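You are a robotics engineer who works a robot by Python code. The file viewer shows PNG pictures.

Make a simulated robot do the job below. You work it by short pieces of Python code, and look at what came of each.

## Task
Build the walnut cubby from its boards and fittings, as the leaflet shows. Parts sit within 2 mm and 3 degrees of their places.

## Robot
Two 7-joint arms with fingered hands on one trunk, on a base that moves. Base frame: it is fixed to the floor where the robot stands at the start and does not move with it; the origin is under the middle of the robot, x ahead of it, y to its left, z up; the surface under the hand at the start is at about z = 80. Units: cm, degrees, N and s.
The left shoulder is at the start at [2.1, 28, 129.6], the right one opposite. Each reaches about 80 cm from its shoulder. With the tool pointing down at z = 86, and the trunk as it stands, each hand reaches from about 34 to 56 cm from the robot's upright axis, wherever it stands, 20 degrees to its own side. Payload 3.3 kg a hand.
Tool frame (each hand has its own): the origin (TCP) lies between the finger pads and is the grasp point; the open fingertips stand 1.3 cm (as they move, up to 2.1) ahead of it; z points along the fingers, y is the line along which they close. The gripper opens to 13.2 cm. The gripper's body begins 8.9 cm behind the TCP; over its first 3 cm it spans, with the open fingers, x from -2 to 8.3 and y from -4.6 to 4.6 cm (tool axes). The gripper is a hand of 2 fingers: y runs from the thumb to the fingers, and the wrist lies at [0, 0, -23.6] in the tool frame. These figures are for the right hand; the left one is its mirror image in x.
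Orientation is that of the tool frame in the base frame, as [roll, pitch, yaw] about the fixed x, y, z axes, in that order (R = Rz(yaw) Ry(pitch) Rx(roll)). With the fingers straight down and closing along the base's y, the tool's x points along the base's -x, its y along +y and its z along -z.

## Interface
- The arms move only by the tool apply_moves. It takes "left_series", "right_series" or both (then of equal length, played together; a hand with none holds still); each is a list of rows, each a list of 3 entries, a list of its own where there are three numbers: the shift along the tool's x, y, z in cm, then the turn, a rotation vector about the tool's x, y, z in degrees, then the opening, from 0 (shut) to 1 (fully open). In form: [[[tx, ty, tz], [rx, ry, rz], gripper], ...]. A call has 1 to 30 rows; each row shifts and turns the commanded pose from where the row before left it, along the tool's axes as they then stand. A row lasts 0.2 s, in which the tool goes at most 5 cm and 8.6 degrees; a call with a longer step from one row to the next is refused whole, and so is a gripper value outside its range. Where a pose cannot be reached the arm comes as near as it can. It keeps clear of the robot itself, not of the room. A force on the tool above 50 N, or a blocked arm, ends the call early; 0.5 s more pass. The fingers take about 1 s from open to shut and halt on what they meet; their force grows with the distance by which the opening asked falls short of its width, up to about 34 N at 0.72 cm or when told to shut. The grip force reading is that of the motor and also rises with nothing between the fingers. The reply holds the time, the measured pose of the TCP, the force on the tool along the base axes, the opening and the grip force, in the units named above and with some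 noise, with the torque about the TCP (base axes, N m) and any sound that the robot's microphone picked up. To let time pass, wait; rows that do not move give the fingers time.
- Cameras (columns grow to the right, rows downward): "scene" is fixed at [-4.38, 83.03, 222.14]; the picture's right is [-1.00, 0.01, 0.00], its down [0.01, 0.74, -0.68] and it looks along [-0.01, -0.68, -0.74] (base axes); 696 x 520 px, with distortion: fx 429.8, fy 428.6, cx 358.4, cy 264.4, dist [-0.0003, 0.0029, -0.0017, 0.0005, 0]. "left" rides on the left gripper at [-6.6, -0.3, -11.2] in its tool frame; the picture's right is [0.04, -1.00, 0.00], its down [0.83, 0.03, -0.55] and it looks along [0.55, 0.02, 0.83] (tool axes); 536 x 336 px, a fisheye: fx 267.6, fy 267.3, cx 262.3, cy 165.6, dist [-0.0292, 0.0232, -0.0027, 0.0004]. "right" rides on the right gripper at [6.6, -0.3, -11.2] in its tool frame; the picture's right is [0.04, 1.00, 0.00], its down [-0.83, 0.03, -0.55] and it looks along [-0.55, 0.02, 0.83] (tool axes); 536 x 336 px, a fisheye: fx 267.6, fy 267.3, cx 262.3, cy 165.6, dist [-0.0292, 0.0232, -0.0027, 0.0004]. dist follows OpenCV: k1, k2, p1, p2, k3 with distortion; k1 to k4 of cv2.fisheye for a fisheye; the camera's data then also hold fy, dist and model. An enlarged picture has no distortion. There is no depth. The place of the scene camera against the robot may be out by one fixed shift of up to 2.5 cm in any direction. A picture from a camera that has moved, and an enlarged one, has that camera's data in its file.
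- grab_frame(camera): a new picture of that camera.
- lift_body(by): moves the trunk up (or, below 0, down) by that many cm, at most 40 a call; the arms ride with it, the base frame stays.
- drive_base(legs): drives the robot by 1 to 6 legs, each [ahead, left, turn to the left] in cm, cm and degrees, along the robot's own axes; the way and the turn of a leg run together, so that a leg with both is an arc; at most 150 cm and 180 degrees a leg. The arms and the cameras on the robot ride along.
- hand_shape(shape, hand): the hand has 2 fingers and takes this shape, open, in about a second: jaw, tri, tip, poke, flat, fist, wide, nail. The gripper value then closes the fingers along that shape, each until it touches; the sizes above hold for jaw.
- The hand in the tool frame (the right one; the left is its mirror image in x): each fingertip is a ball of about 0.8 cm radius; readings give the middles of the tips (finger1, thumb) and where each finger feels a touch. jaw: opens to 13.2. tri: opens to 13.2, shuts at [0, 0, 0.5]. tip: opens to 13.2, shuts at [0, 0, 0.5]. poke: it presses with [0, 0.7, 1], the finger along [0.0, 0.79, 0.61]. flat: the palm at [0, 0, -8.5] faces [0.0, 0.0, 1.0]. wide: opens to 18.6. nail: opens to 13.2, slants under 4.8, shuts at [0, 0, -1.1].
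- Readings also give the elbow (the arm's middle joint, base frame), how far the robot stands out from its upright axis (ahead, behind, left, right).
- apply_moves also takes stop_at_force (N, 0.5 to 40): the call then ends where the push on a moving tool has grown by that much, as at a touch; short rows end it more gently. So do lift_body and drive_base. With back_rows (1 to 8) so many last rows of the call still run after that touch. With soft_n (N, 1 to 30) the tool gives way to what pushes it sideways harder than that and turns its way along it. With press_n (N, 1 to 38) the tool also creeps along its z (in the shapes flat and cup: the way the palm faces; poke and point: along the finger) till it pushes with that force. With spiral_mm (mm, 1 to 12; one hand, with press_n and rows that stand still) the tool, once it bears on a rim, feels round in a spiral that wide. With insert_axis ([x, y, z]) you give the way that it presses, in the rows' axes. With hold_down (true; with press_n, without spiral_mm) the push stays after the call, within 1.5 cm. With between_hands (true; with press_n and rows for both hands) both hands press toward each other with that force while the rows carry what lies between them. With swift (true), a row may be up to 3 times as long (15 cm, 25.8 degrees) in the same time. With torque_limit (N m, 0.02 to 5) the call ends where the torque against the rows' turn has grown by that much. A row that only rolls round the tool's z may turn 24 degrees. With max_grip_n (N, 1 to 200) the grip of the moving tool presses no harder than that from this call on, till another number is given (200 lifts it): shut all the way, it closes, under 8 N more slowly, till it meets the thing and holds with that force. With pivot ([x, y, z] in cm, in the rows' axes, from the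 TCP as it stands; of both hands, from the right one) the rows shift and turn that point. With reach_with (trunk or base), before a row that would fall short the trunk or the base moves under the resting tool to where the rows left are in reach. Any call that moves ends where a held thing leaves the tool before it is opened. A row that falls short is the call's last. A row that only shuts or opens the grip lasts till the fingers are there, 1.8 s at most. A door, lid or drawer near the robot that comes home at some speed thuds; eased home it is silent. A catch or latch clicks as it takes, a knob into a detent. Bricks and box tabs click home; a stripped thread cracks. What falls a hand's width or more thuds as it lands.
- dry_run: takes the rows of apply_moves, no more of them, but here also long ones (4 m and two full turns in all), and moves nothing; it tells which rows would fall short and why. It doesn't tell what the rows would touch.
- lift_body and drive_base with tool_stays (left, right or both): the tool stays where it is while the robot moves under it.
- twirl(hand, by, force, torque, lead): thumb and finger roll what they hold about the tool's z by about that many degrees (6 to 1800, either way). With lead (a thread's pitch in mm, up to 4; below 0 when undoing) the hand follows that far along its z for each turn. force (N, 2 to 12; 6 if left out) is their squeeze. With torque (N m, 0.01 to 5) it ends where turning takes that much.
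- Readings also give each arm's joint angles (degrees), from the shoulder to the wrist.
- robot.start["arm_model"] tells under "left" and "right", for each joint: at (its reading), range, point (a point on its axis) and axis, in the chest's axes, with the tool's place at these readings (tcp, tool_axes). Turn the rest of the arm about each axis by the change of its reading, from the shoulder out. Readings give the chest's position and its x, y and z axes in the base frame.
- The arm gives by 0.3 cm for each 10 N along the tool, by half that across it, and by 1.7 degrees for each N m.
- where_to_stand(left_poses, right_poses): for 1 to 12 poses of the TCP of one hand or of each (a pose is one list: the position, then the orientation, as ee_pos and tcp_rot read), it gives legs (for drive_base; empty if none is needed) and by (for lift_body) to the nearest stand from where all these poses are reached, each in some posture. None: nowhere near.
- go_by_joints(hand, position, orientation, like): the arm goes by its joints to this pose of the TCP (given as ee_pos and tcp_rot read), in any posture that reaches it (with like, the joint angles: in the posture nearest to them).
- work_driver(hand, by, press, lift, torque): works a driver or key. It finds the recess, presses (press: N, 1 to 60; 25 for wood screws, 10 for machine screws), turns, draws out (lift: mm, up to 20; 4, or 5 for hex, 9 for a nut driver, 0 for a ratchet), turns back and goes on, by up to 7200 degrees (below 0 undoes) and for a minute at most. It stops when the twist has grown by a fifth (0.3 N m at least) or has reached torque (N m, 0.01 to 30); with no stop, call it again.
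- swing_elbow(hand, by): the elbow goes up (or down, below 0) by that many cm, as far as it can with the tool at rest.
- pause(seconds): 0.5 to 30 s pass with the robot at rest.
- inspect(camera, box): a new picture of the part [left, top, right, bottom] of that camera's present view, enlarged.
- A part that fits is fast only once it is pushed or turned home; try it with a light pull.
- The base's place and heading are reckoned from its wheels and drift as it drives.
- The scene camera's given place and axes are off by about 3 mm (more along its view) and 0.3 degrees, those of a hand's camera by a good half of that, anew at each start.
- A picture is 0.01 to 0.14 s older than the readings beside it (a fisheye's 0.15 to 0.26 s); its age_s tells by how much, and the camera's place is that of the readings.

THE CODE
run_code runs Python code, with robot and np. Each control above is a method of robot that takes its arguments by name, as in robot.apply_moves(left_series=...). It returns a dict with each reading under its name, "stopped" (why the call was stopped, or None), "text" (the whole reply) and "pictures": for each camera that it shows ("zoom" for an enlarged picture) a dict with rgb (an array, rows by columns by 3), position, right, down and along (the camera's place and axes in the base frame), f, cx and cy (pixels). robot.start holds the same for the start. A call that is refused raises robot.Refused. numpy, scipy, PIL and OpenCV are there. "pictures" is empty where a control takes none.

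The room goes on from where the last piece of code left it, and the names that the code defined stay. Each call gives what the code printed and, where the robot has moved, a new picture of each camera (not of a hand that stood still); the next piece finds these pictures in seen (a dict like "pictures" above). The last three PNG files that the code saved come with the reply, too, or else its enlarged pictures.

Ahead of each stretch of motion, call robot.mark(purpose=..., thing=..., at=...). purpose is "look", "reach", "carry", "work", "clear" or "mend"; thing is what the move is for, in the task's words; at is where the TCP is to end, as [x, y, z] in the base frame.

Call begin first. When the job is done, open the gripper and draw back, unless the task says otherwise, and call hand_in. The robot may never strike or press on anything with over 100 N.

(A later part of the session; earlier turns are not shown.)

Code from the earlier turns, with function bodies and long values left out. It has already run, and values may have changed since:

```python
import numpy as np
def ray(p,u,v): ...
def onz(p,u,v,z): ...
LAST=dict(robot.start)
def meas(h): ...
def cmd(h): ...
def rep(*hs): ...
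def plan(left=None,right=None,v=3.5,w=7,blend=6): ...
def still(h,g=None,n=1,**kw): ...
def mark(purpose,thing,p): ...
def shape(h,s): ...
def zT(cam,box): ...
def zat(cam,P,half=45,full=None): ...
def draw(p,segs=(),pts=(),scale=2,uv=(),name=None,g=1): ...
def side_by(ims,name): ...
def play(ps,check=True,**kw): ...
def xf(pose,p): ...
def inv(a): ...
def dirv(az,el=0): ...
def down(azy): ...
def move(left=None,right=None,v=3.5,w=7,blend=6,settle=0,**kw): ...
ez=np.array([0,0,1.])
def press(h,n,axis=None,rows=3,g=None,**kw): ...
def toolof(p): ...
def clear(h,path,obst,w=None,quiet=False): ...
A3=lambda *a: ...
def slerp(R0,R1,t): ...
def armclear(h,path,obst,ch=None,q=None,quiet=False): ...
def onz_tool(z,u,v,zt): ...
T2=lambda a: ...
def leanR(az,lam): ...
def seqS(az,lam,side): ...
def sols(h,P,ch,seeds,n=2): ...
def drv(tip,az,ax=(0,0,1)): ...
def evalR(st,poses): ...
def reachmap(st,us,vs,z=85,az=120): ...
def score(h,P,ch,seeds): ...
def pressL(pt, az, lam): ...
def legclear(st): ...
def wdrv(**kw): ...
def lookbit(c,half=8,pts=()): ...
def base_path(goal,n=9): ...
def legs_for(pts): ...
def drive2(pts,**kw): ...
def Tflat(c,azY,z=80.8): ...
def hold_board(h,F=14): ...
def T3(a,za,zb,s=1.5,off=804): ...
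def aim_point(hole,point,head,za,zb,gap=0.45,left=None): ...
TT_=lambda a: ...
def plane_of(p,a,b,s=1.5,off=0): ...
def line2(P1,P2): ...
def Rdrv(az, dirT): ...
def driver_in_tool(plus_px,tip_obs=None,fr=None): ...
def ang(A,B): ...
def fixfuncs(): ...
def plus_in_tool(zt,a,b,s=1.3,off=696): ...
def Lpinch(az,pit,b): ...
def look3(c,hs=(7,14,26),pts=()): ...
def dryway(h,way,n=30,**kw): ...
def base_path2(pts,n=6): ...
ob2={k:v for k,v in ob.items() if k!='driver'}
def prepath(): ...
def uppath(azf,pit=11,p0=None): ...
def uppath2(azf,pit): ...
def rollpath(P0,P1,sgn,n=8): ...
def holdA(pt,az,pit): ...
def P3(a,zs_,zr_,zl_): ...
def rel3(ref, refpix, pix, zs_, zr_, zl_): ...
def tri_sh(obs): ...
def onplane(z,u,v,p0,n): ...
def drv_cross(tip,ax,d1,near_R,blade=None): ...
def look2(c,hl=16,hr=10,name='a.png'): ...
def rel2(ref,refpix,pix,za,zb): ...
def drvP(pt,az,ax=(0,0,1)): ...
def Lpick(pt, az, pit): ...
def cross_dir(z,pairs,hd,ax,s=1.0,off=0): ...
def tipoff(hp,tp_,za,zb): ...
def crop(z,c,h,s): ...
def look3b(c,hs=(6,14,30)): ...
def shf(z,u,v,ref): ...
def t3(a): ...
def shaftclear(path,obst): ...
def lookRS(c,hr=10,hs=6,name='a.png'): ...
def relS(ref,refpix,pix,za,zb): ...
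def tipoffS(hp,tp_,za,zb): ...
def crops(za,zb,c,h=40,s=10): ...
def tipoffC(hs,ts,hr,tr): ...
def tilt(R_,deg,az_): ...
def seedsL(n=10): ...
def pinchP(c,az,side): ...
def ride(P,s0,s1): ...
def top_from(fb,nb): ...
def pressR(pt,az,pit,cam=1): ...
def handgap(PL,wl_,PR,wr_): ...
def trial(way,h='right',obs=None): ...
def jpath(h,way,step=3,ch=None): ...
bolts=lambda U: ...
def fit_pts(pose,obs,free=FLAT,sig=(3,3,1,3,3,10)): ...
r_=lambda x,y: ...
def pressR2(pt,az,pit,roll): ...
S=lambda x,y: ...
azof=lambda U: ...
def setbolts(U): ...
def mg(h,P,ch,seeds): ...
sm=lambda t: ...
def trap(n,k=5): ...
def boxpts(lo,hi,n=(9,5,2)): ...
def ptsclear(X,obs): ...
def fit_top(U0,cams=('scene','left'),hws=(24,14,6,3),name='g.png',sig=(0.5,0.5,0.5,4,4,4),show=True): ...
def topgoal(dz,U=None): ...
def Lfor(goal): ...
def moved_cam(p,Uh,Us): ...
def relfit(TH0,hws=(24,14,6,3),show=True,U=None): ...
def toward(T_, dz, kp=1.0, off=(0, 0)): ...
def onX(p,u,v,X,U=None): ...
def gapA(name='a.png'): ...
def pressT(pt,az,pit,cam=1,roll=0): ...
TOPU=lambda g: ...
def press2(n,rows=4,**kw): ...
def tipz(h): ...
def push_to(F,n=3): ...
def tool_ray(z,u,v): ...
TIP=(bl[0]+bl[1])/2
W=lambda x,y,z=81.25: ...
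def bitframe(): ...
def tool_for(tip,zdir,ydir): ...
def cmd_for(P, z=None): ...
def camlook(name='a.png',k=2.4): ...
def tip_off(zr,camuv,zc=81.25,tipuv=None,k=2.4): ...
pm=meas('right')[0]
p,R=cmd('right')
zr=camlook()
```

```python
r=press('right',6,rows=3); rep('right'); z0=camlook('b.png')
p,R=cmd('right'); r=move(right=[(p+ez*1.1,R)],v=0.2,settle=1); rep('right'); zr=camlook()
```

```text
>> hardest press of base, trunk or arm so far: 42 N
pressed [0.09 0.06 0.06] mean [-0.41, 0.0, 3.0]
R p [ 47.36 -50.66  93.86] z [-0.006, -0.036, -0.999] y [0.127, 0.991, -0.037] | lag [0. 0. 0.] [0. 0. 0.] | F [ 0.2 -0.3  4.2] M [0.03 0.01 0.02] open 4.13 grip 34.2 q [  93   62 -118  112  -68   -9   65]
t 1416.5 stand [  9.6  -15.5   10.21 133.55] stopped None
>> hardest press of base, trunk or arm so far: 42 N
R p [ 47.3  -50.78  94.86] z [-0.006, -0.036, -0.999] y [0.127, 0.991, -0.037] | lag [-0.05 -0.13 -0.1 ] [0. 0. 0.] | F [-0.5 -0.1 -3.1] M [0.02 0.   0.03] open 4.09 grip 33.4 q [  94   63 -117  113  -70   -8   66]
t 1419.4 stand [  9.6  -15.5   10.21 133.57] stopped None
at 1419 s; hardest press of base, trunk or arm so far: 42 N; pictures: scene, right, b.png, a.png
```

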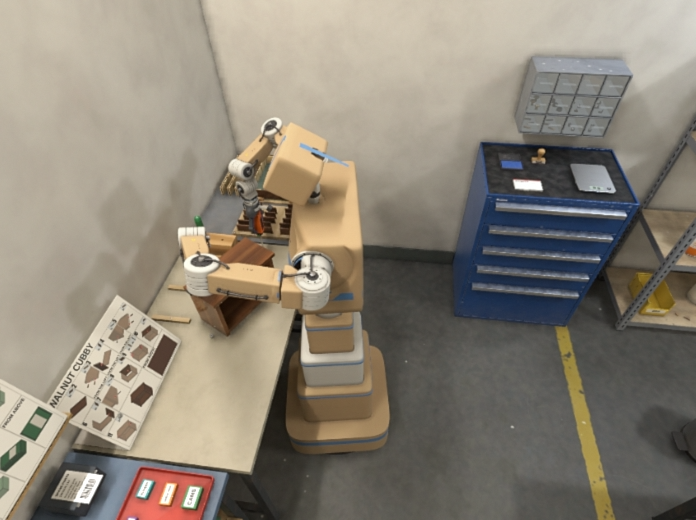

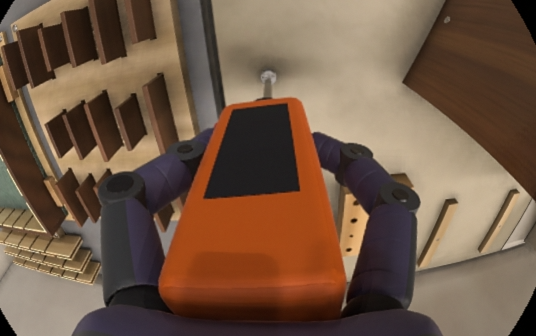

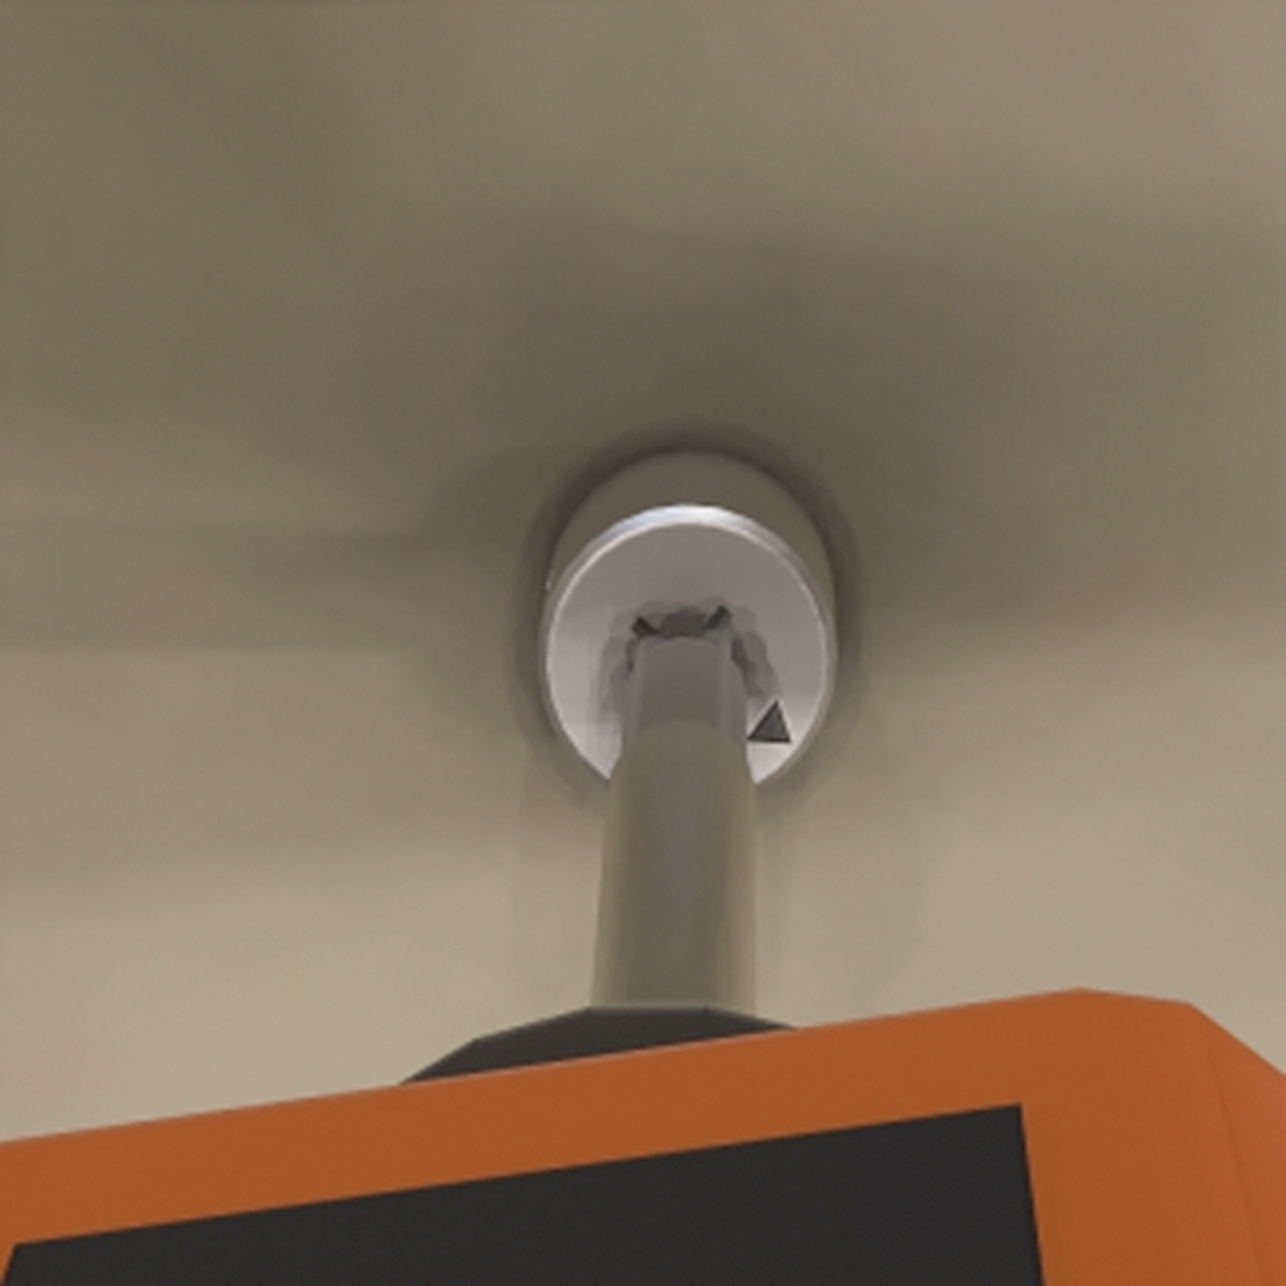

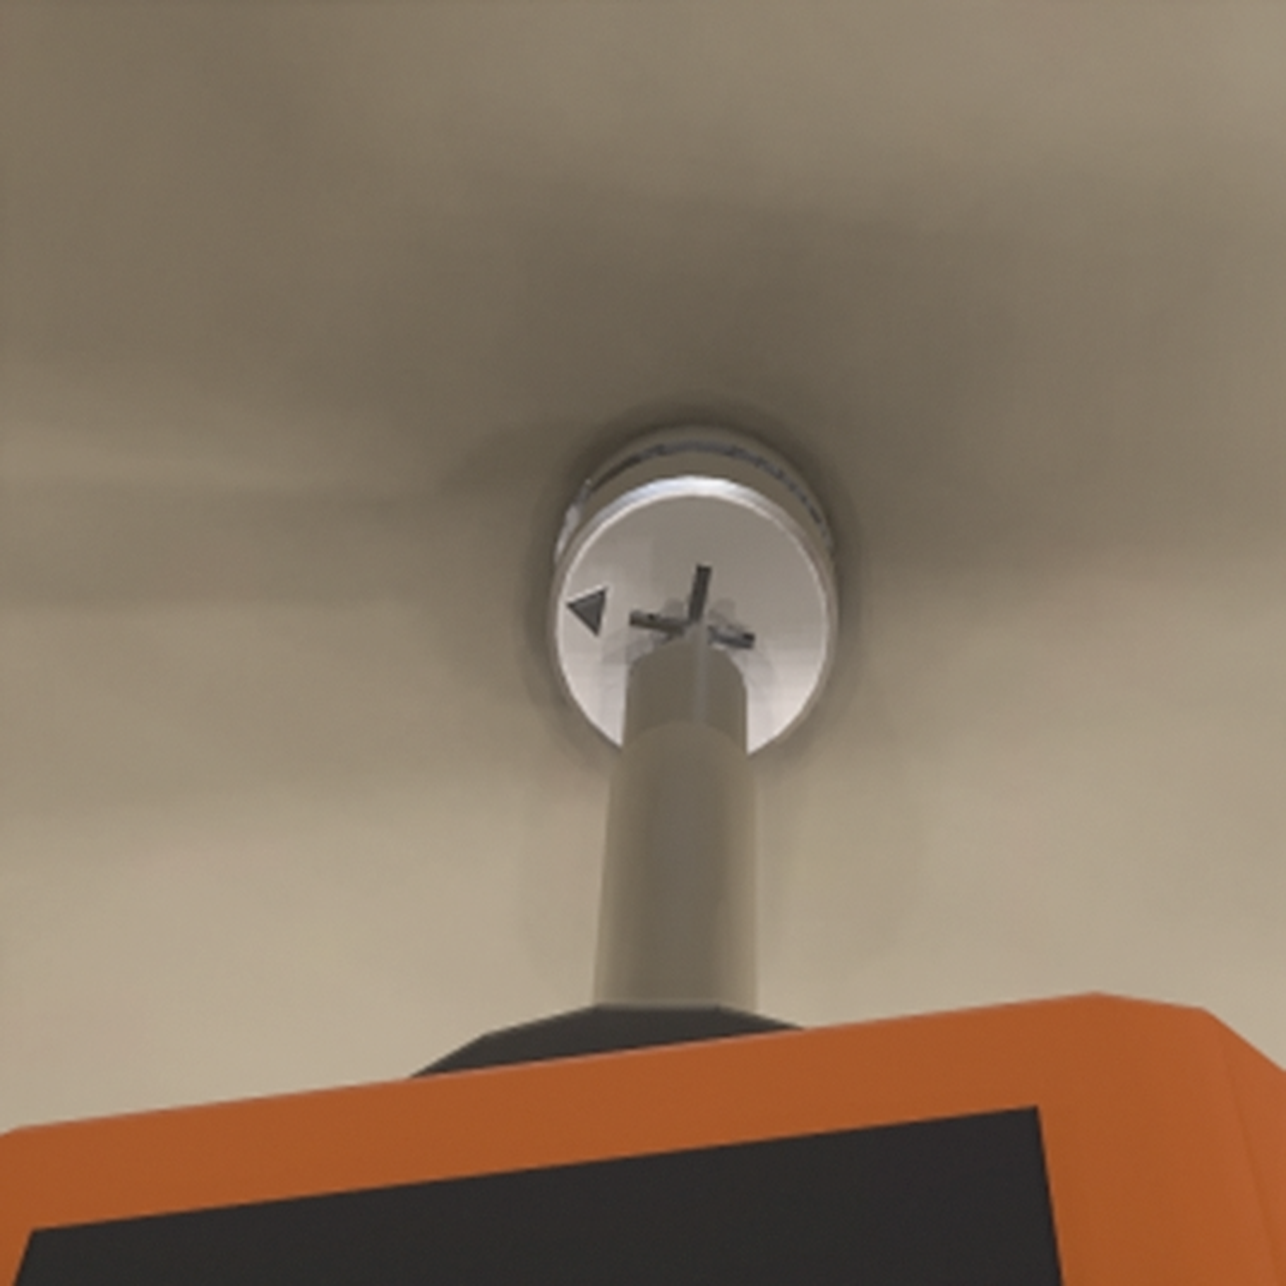

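```python
HOLE=A3(65.19,-48.94,87.02); zc=zr
C2=onz(zr,692/2.4,629/2.4,81.2); ar=onz(zr,566/2.4,603/2.4,81.2)-C2; AR2=np.degrees(np.arctan2(ar[1],ar[0])); print(C2,AR2)
Pst=tool_for(HOLE+ez*1.3,-ez,dirv(78)); p,R=cmd('right')
way=[(p+A3(2,0,4),R),(A3(57,-49.6,102.6),Pst[1]),(Pst[0]+A3(-1.5,0,0.9),Pst[1]),Pst]
ps=plan(right=way,v=2.4,blend=3)['right']; print(np.array([xf(x[:2],TIP) for x in ps]).round(1))
mark('mend','driver',Pst[0]); r=play({'right':ps+[ps[-1]]}); rep('right'); zr=camlook()
```

```text
[ 47.31 -50.51  81.2 ] -106.17702719749207
[[ 47.8 -50.5  82.5]
 [ 48.6 -50.5  84. ]
 [ 50.  -50.4  85.8]
 [ 51.9 -50.2  87. ]
 [ 54.  -49.9  88. ]
 [ 56.2 -49.6  88.9]
 [ 58.4 -49.4  89.3]
 [ 60.7 -49.2  89.3]
 [ 63.  -49.   89.2]
 [ 64.5 -48.9  88.7]
 [ 65.2 -48.9  88.3]]
>> hardest press of base, trunk or arm so far: 42 N
R p [ 64.88 -49.11 101.32] z [-0.005, -0.036, -0.999] y [0.146, 0.989, -0.037] | lag [-0.15 -0.03 -0.11] [-0.1  0.   0.1] | F [ 0.2 -0.1 -3.1] M [-0.02 -0.    0.01] open 4.11 grip 33.8 q [ 101   32 -127   55  -71   23   43]
t 1422.8 stand [  9.6  -15.5   10.21 133.49] stopped None
at 1423 s; hardest press of base, trunk or arm so far: 42 N; pictures: scene, right, a.png
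```

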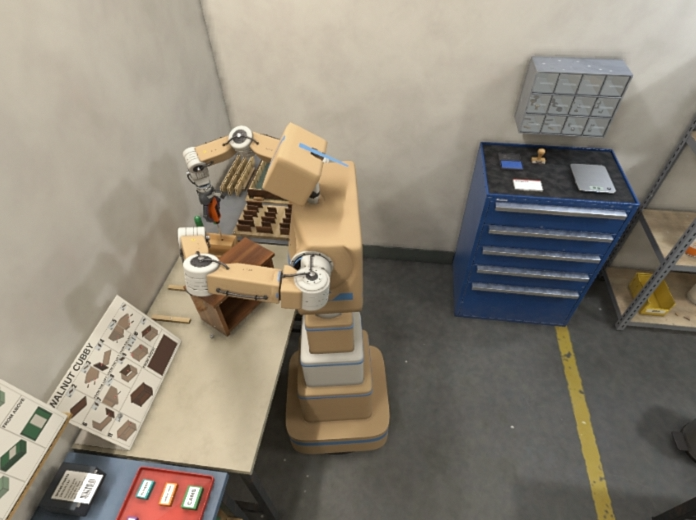

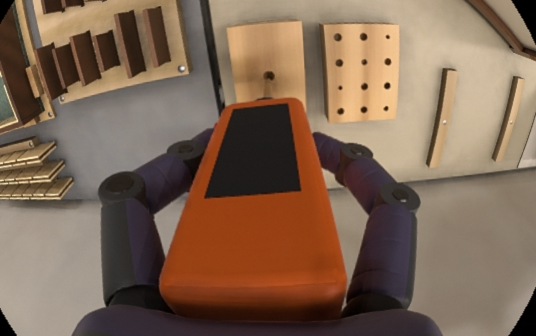

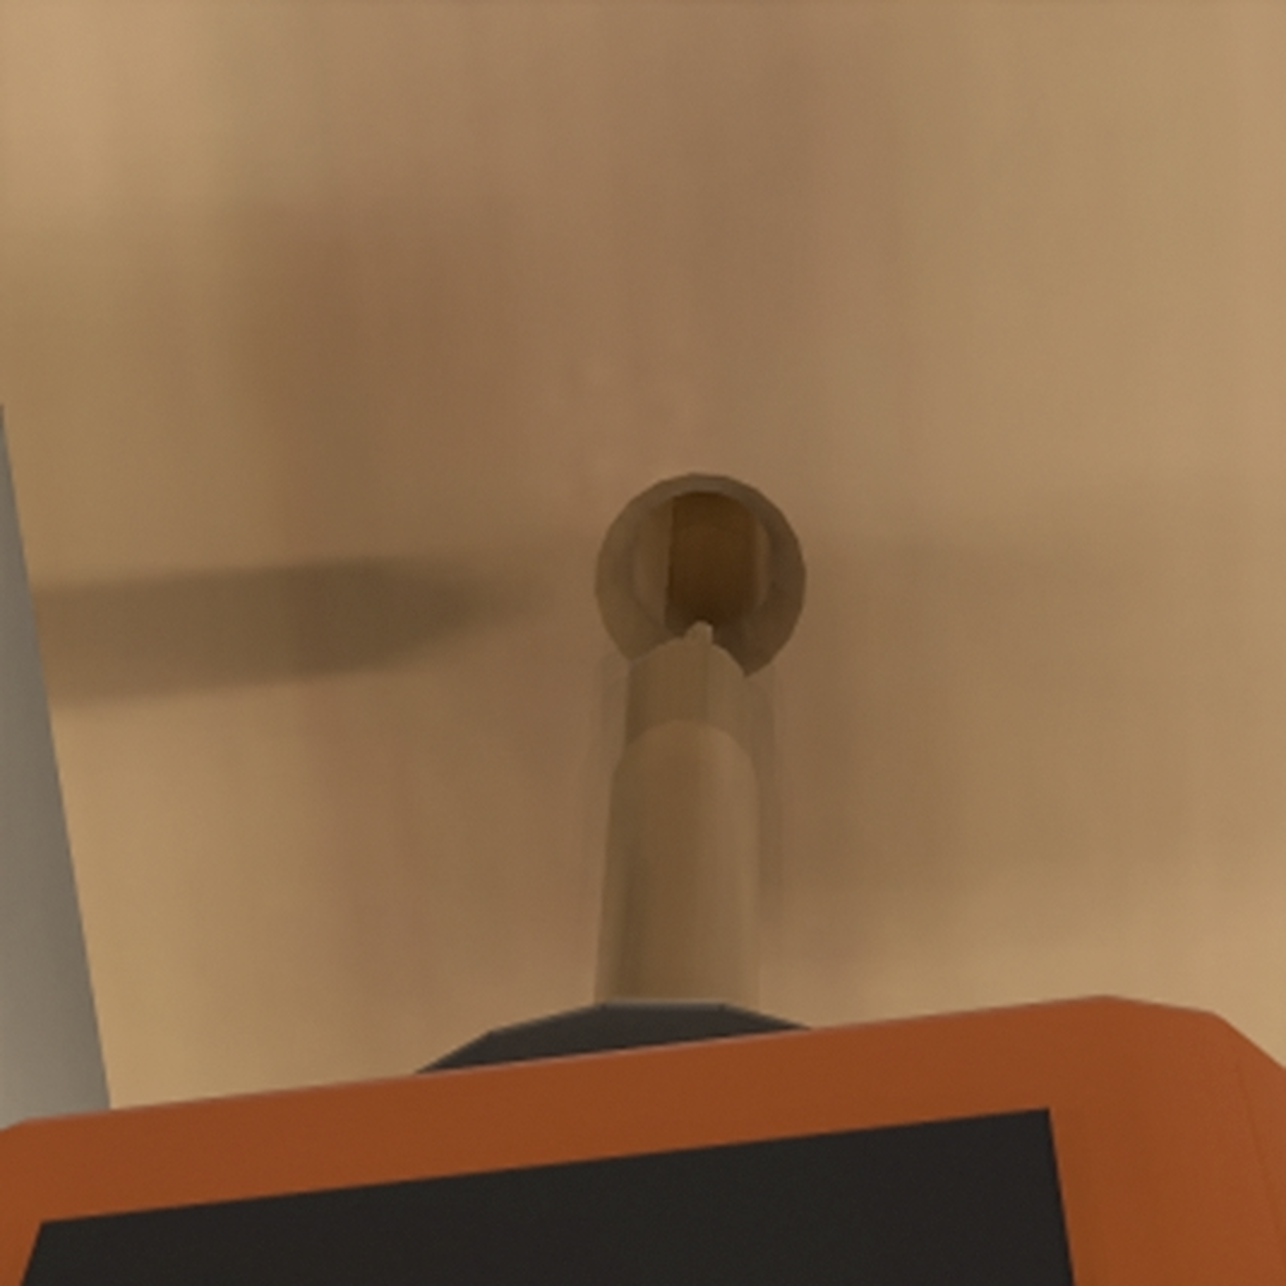

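```python
TIP=onz_tool(zr,688/2.4,644/2.4,13.1); print(TIP)
c,tp=tip_off(zr,(701,578),zc=87.02); d=c-tp; d[2]=0
p,R=cmd('right'); pm=meas('right')[0]; dz=pm[2]-93.9
r=move(right=[(p+d-ez*0.8,R),(p+d-ez*dz,R)],v=1.2,blend=0.4); rep('right')
r=move(right=[(p+d-ez*(dz+0.8),R)],v=0.25,stop_at_force=3); rep('right'); STOW=meas('right'); STOWC=cmd('right')
```

```text
[ 0.01  0.63 13.1 ]
cam [ 64.88 -48.96  87.02] tip [ 64.91 -49.02  88.13] off [ 0.03 -0.05  1.11] tip px [688. 644.]
>> hardest press of base, trunk or arm so far: 42 N
R p [ 65.05 -49.14  93.68] z [-0.005, -0.036, -0.999] y [0.146, 0.989, -0.037] | lag [ 0.04 -0.12 -0.33] [-0.1  0.   0.1] | F [ 0.9  0.7 -3.7] M [ 0.01 -0.03  0.  ] open 4.11 grip 33.5 q [  90   29 -126   48  -62   22   43]
t 1425.0 stand [  9.6  -15.5   10.21 133.49] stopped None
>> hardest press of base, trunk or arm so far: 42 N
>> stopped in row 4 (right hand): the force on the tool changed by as much as was asked; the commanded pose now lies on the row's line, as far along as the tool got
R p [ 64.95 -49.24  93.54] z [-0.005, -0.036, -0.999] y [0.146, 0.989, -0.037] | lag [0. 0. 0.] [0. 0. 0.] | F [ 0.   0.6 -2.1] M [-0.01 -0.01  0.  ] open 4.11 grip 33.9 q [  90   29 -126   47  -62   22   42]
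t 1426.3 stand [  9.6  -15.5   10.21 133.49] stopped stopped in row 4 (right hand): the force on the tool changed by as much as was asked; the commanded pose now lies on the row's line, as far along as the tool got
at 1426 s; hardest press of base, trunk or arm so far: 42 N; pictures: scene, right
```

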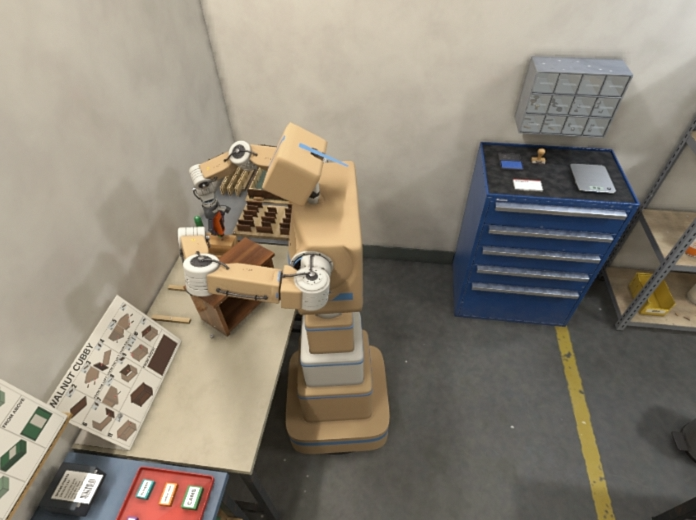

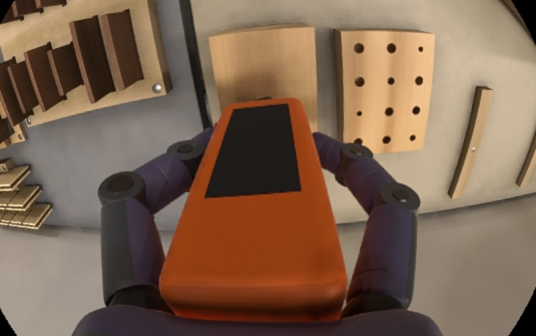

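```python
p,R=cmd('right'); Rpk=down(AR2+270); print(AR2+270,Rpk[:,0])
mark('clear','driver',p+A3(-8,0,1.5)); r=still('right',g=0.62); 
way=[(p+A3(-1,0,1.5),R,0.62),(p+A3(-8.5,-0.3,1.7),R,0.62),(A3(51,-50.3,93),slerp(R,Rpk,0.55),0.5),(A3(C2[0],C2[1],88.5),Rpk,0.4)]
ps=plan(right=way,v=2.8,w=7,blend=2.5)['right']; clear('right',ps[2:],ob2); armclear('right',ps,ob2)
mark('reach','cam',way[-1][0]); r=play({'right':ps}); r=shape('right','nail'); r=still('right',g=0.19,max_grip_n=5); rep('right'); print(LAST['right_fingertips'])
t=meas('right')[0]; zs=zat('scene',[t],11); zr=zat('right',[t+ez*0.5],42); side_by([draw(zs,scale=1.5),draw(zr,scale=1.6)],'a.png')
```

```text
163.82297280250793 [-0.28 -0.96 -0.  ]
>> hardest press of base, trunk or arm so far: 42 N
right {'driver': (1.1, 0, [0.0, 2.4, -10.7])}
right arm {'driver': (5.7, 0)}
>> hardest press of base, trunk or arm so far: 42 N
>> hardest press of base, trunk or arm so far: 42 N
>> hardest press of base, trunk or arm so far: 42 N
R p [ 47.35 -50.26  88.74] z [-0.002, -0.005, -1.0] y [-0.957, 0.289, -0.0] | lag [0.03 0.24 0.24] [-0.3  0.1 -0.6] | F [ 0.4 -0.3 -0.2] M [-0.05  0.    0.01] open 2.46 grip 0.2 q [  86   60 -122  105  -56  -11  -20]
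t 1436.7 stand [  9.6  -15.5   10.21 133.57] stopped None
[[-0.03, 1.9, -1.26], [-0.06, -2.18, -1.19]]
at 1437 s; hardest press of base, trunk or arm so far: 42 N; pictures: scene, right, a.png
```

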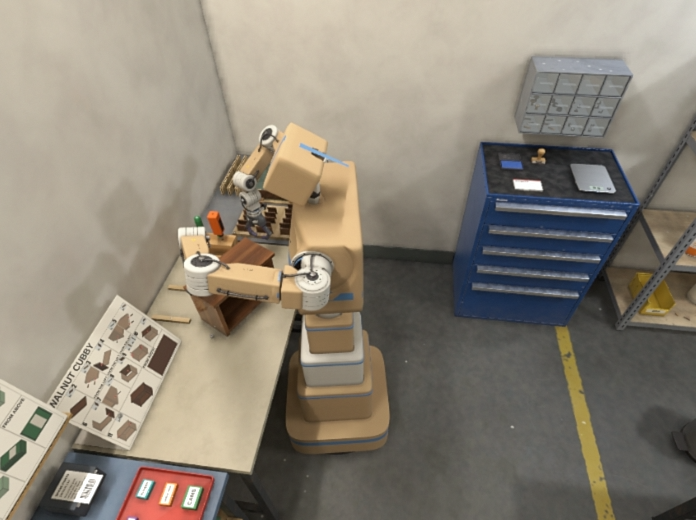

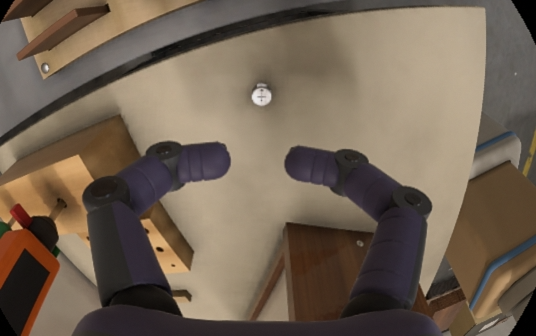

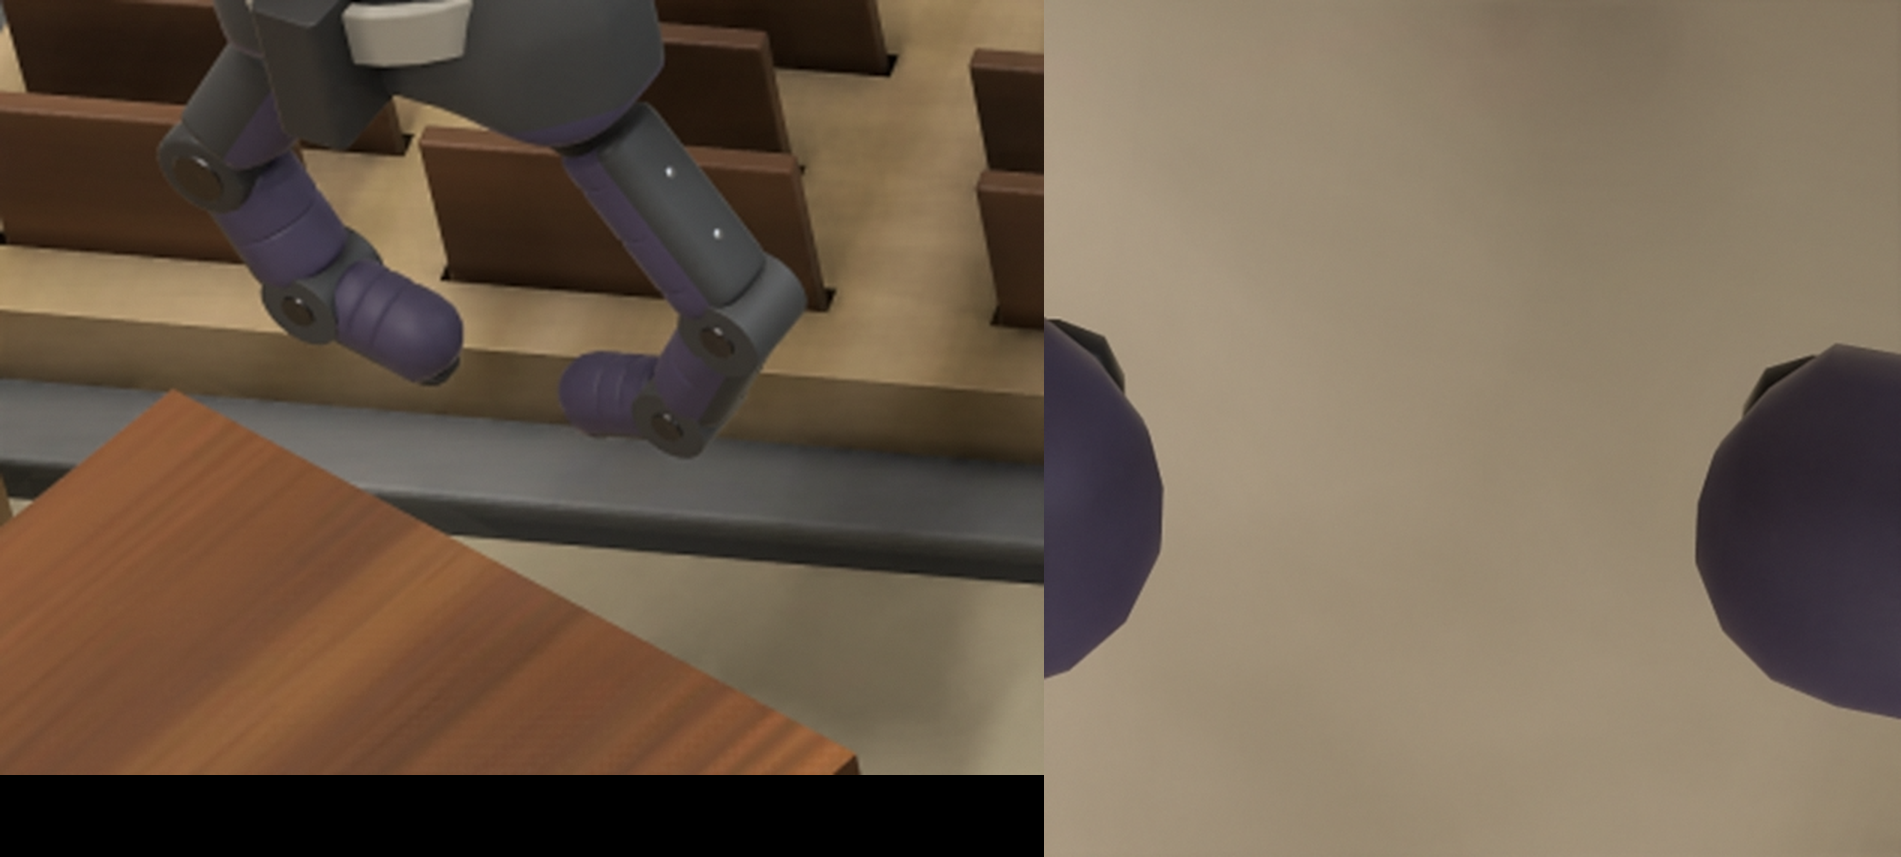

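```python
o_=1044; bL=onz_tool(zr,(1163-o_)/1.6,505/1.6,-1.22); bR=onz_tool(zr,(1696-o_)/1.6,540/1.6,-1.22); print(bL,bR,(bL+bR)/2)
nL=onz_tool(zr,(1124-o_)/1.6,385/1.6,-0.27); nR=onz_tool(zr,(1744-o_)/1.6,410/1.6,-0.27); print(nL,nR)
zc=zat('right',[C2],22); draw(zc,scale=2,name='a.png')
```

```text
[ 0.04 -1.41 -1.22] [-0.06  1.01 -1.22] [-0.01 -0.2  -1.22]
[ 0.1  -1.68 -0.27] [ 0.07  1.3  -0.27]
at 1437 s; hardest press of base, trunk or arm so far: 42 N; pictures: a.png
```

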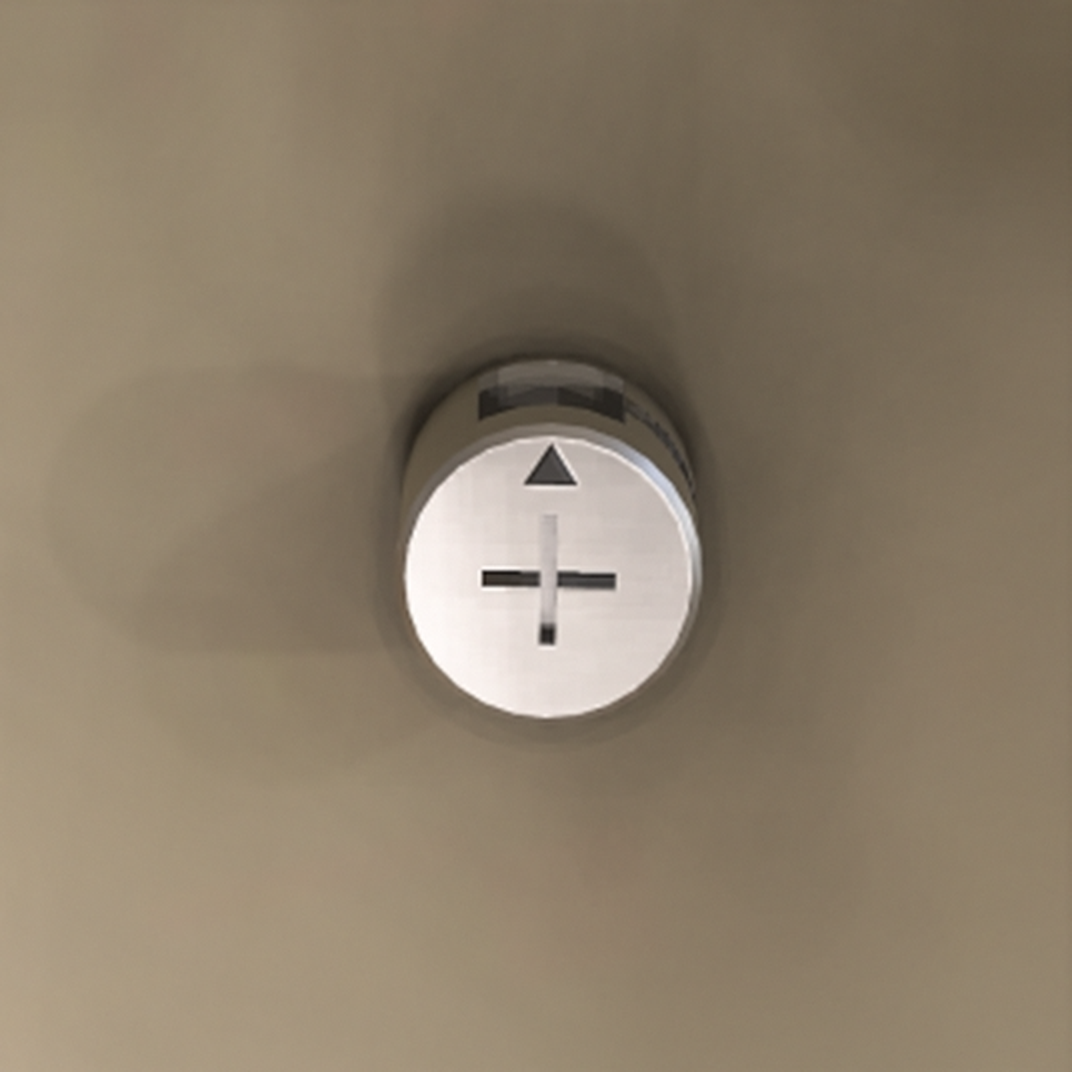

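```python
C2=onz(zc,548.5/2,580/2,81.15); print(C2,'dia',np.linalg.norm(onz(zc,397/2,575/2,81.1)-onz(zc,702/2,580/2,81.1)))
ar=onz(zc,552/2,444/2,81.15)-C2; AR2=np.degrees(np.arctan2(ar[1],ar[0])); print(AR2)
o,d=ray(zc,551/2,357/2); e0=onz(zc,551/2,423/2,81.1); k_=((e0-o)[:2]@d[:2])/(d[:2]@d[:2]); print('base z',(o+d*k_)[2])
Rpk=down(AR2+270); PK=(A3(C2[0],C2[1],80.6)-Rpk@A3(0,-0.19,0),Rpk); P=cmd_for(PK,zc)
mark('reach','cam',P[0]); r=move(right=[(P[0]+ez*2.0,P[1]),P],v=1.6,blend=1,settle=2); rep('right')
def pinlook(name='a.png',k=2.2,g=0.8):
    z=zT('right',[218,112,302,196]); draw(z,scale=k,name=name,g=g); return z
zp=pinlook()
```

```text
[ 47.35 -50.34  81.15] dia 1.4654702404974207
-106.08542271793151
base z 80.02042567281732
>> hardest press of base, trunk or arm so far: 42 N
R p [ 47.19 -50.57  80.5 ] z [0.003, 0.003, -1.0] y [-0.962, 0.272, -0.002] | lag [ 0.09  0.06 -0.05] [ 0.  -0.2 -0.3] | F [ 0.3  1.  -0.4] M [0.03 0.03 0.01] open 2.47 grip 0.2 q [  72   53 -123   91  -43  -11  -28]
t 1438.6 stand [  9.6  -15.5   10.21 133.57] stopped None
at 1439 s; hardest press of base, trunk or arm so far: 42 N; pictures: scene, right, a.png
```

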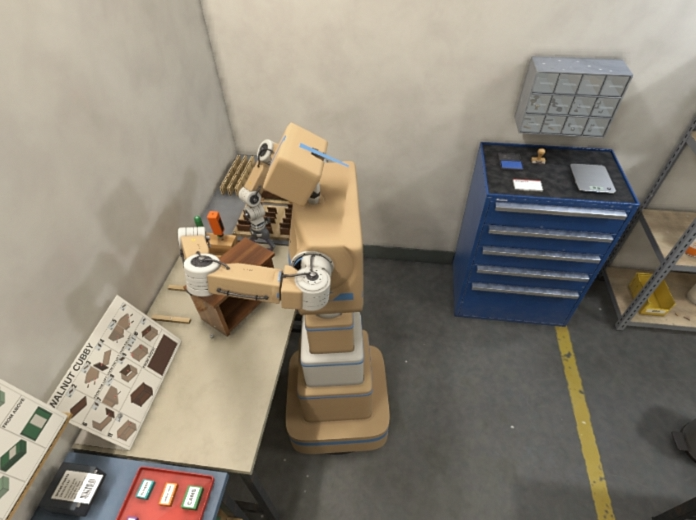

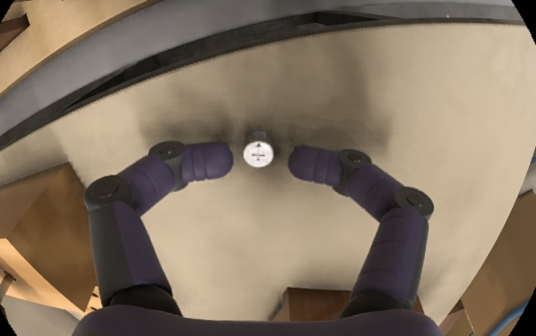

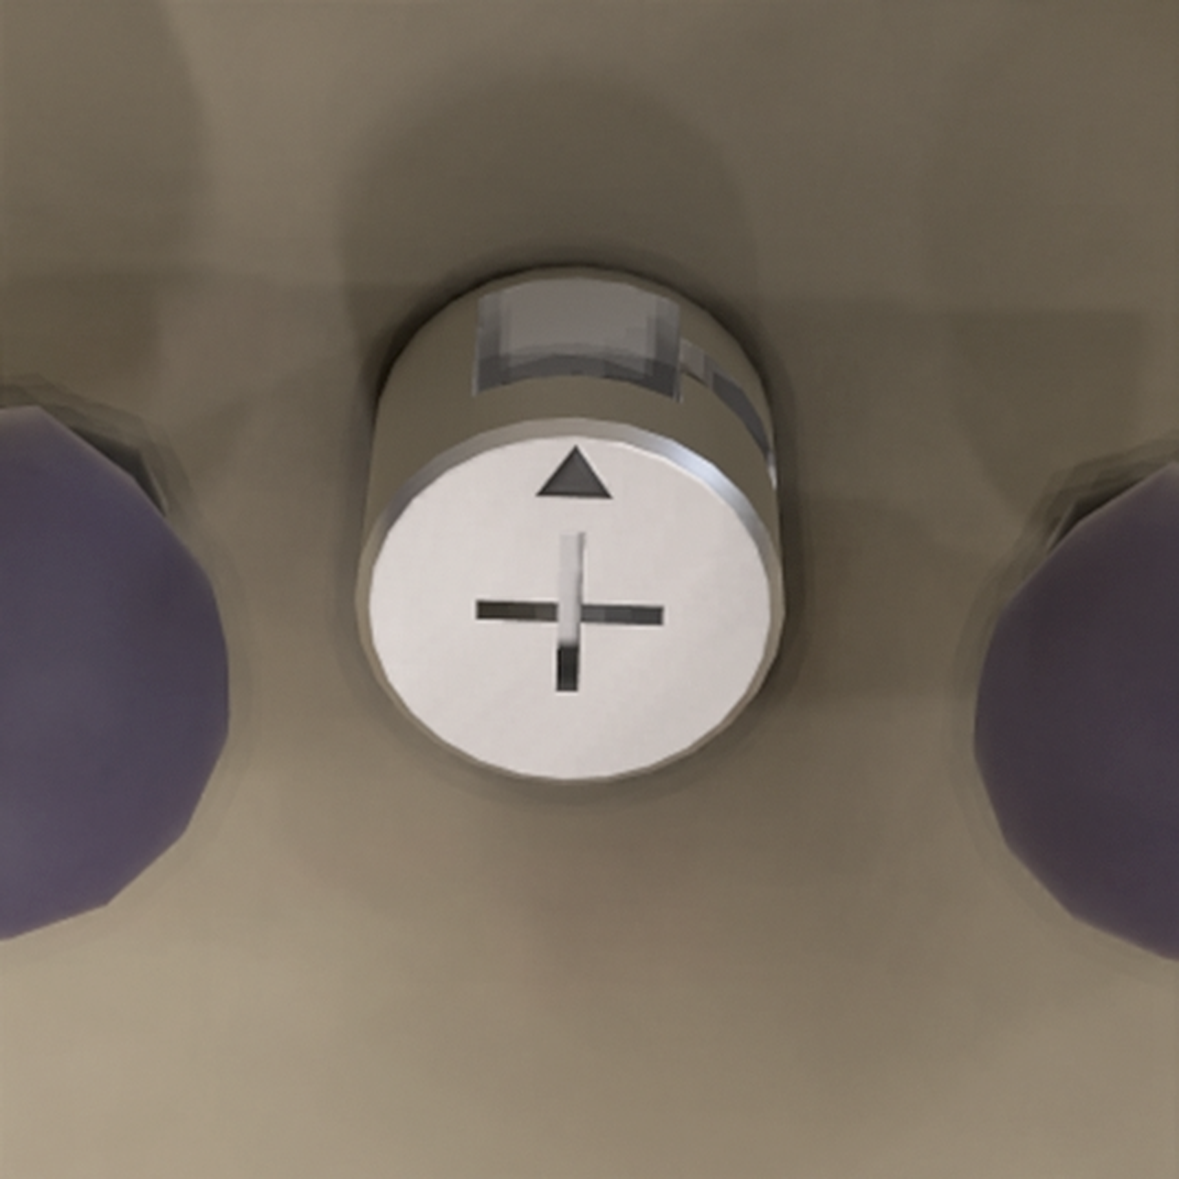

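```python
def cam_in_tool(z,l,r,c,D=1.465,k=2.2):
    zt=-0.5
    for i in range(6):
        w=np.linalg.norm(onz_tool(z,l[0]/k,l[1]/k,zt)-onz_tool(z,r[0]/k,r[1]/k,zt)); zt=(zt+11.2)*D/w-11.2
    return onz_tool(z,c[0]/k,c[1]/k,zt-0.05)
ct=cam_in_tool(zp,(357,595),(785,610),(569.5,612)); print(ct, LAST['right_fingertips'])
bL=onz_tool(zp,229/2.2,690/2.2,-1.22); bR=onz_tool(zp,975/2.2,725/2.2,-1.22); print(bL,bR,(bL+bR)/2); print('by height',xf(inv(toolof(zp)),onz(zp,569.5/2.2,612/2.2,81.15)))
```

```text
[ 0.06 -0.18 -0.67] [[-0.04, 2.04, -1.1], [0.03, -2.13, -1.06]]
[ 0.06 -1.29 -1.22] [ 0.01  1.17 -1.22] [ 0.03 -0.06 -1.22]
by height [ 0.03 -0.18 -0.62]
at 1439 s; hardest press of base, trunk or arm so far: 42 N; pictures: none, as the robot has not moved
```

```python
mark('reach','cam',cmd('right')[0]); r=still('right',g=0,n=2,max_grip_n=5); rep('right'); print(LAST['right_fingertips'],LAST.get('right_touch')); z0=pinlook('b.png')
```

```text
>> hardest press of base, trunk or arm so far: 42 N
R p [ 47.13 -50.45  80.57] z [0.003, 0.003, -1.0] y [-0.962, 0.272, -0.002] | lag [0.02 0.17 0.02] [ 0.  -0.2 -0.3] | F [0.3 0.1 2.2] M [-0.01 -0.02 -0.02] open 0.8 grip 4.8 q [  72   53 -123   91  -43  -11  -28]
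t 1440.2 stand [  9.6  -15.5   10.21 133.57] stopped None
[[0.0, 1.13, -1.09], [0.05, -1.41, -1.25]] [[0.0, 0.47, -0.45], [0.01, -0.9, -0.4]]
at 1440 s; hardest press of base, trunk or arm so far: 42 N; pictures: scene, right, b.png
```

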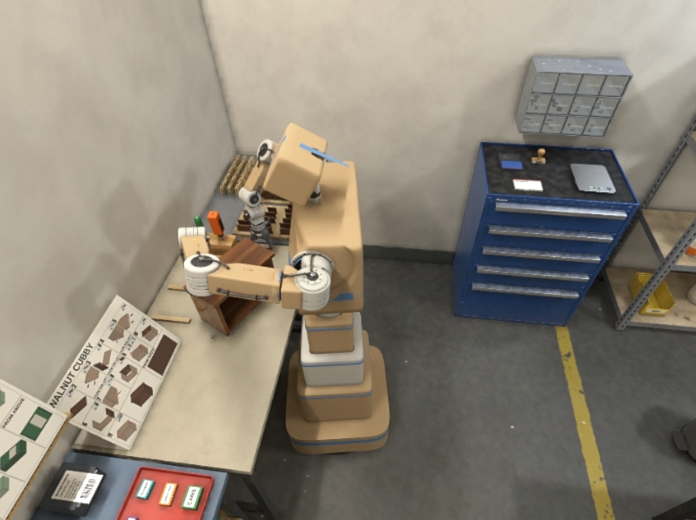

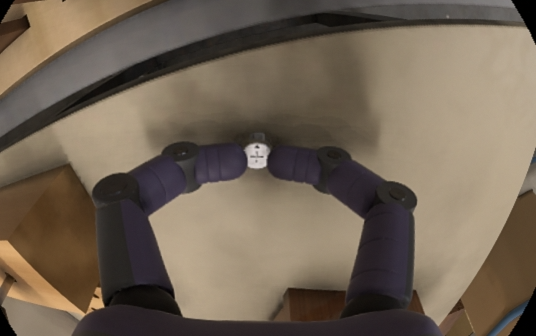

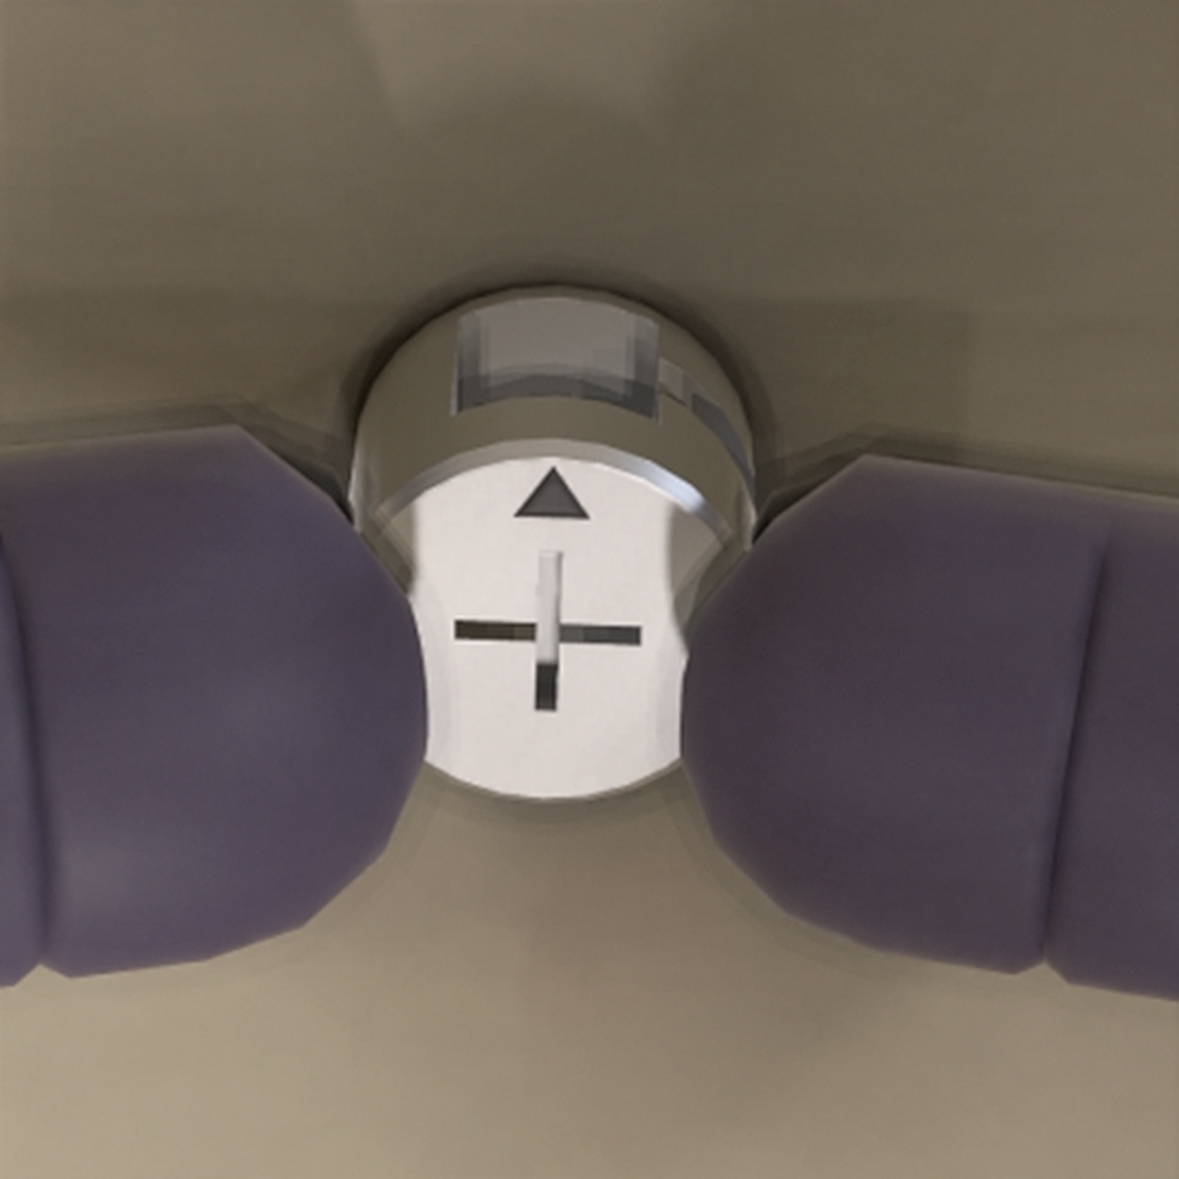

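```python
p,R=cmd('right'); mark('carry','cam',p+ez*2); r=move(right=[(p+ez*2.2,R)],v=0.6); rep('right'); print(LAST['right_fingertips'],LAST.get('right_touch')); zp=pinlook()
```

```text
>> hardest press of base, trunk or arm so far: 42 N
R p [ 47.13 -50.57  82.71] z [0.003, 0.003, -1.0] y [-0.962, 0.272, -0.002] | lag [ 0.03  0.05 -0.04] [ 0.  -0.2 -0.3] | F [ 0.7 -1.1  0.4] M [-0.01 -0.01 -0.01] open 0.72 grip 5.1 q [  76   56 -122   95  -46  -12  -26]
t 1441.7 stand [  9.6  -15.5   10.21 133.57] stopped None
[[-0.01, 1.0, -1.1], [0.06, -1.42, -1.1]] [[-0.02, 0.48, -0.43], [0.05, -0.9, -0.36]]
at 1442 s; hardest press of base, trunk or arm so far: 42 N; pictures: scene, right, a.png
```

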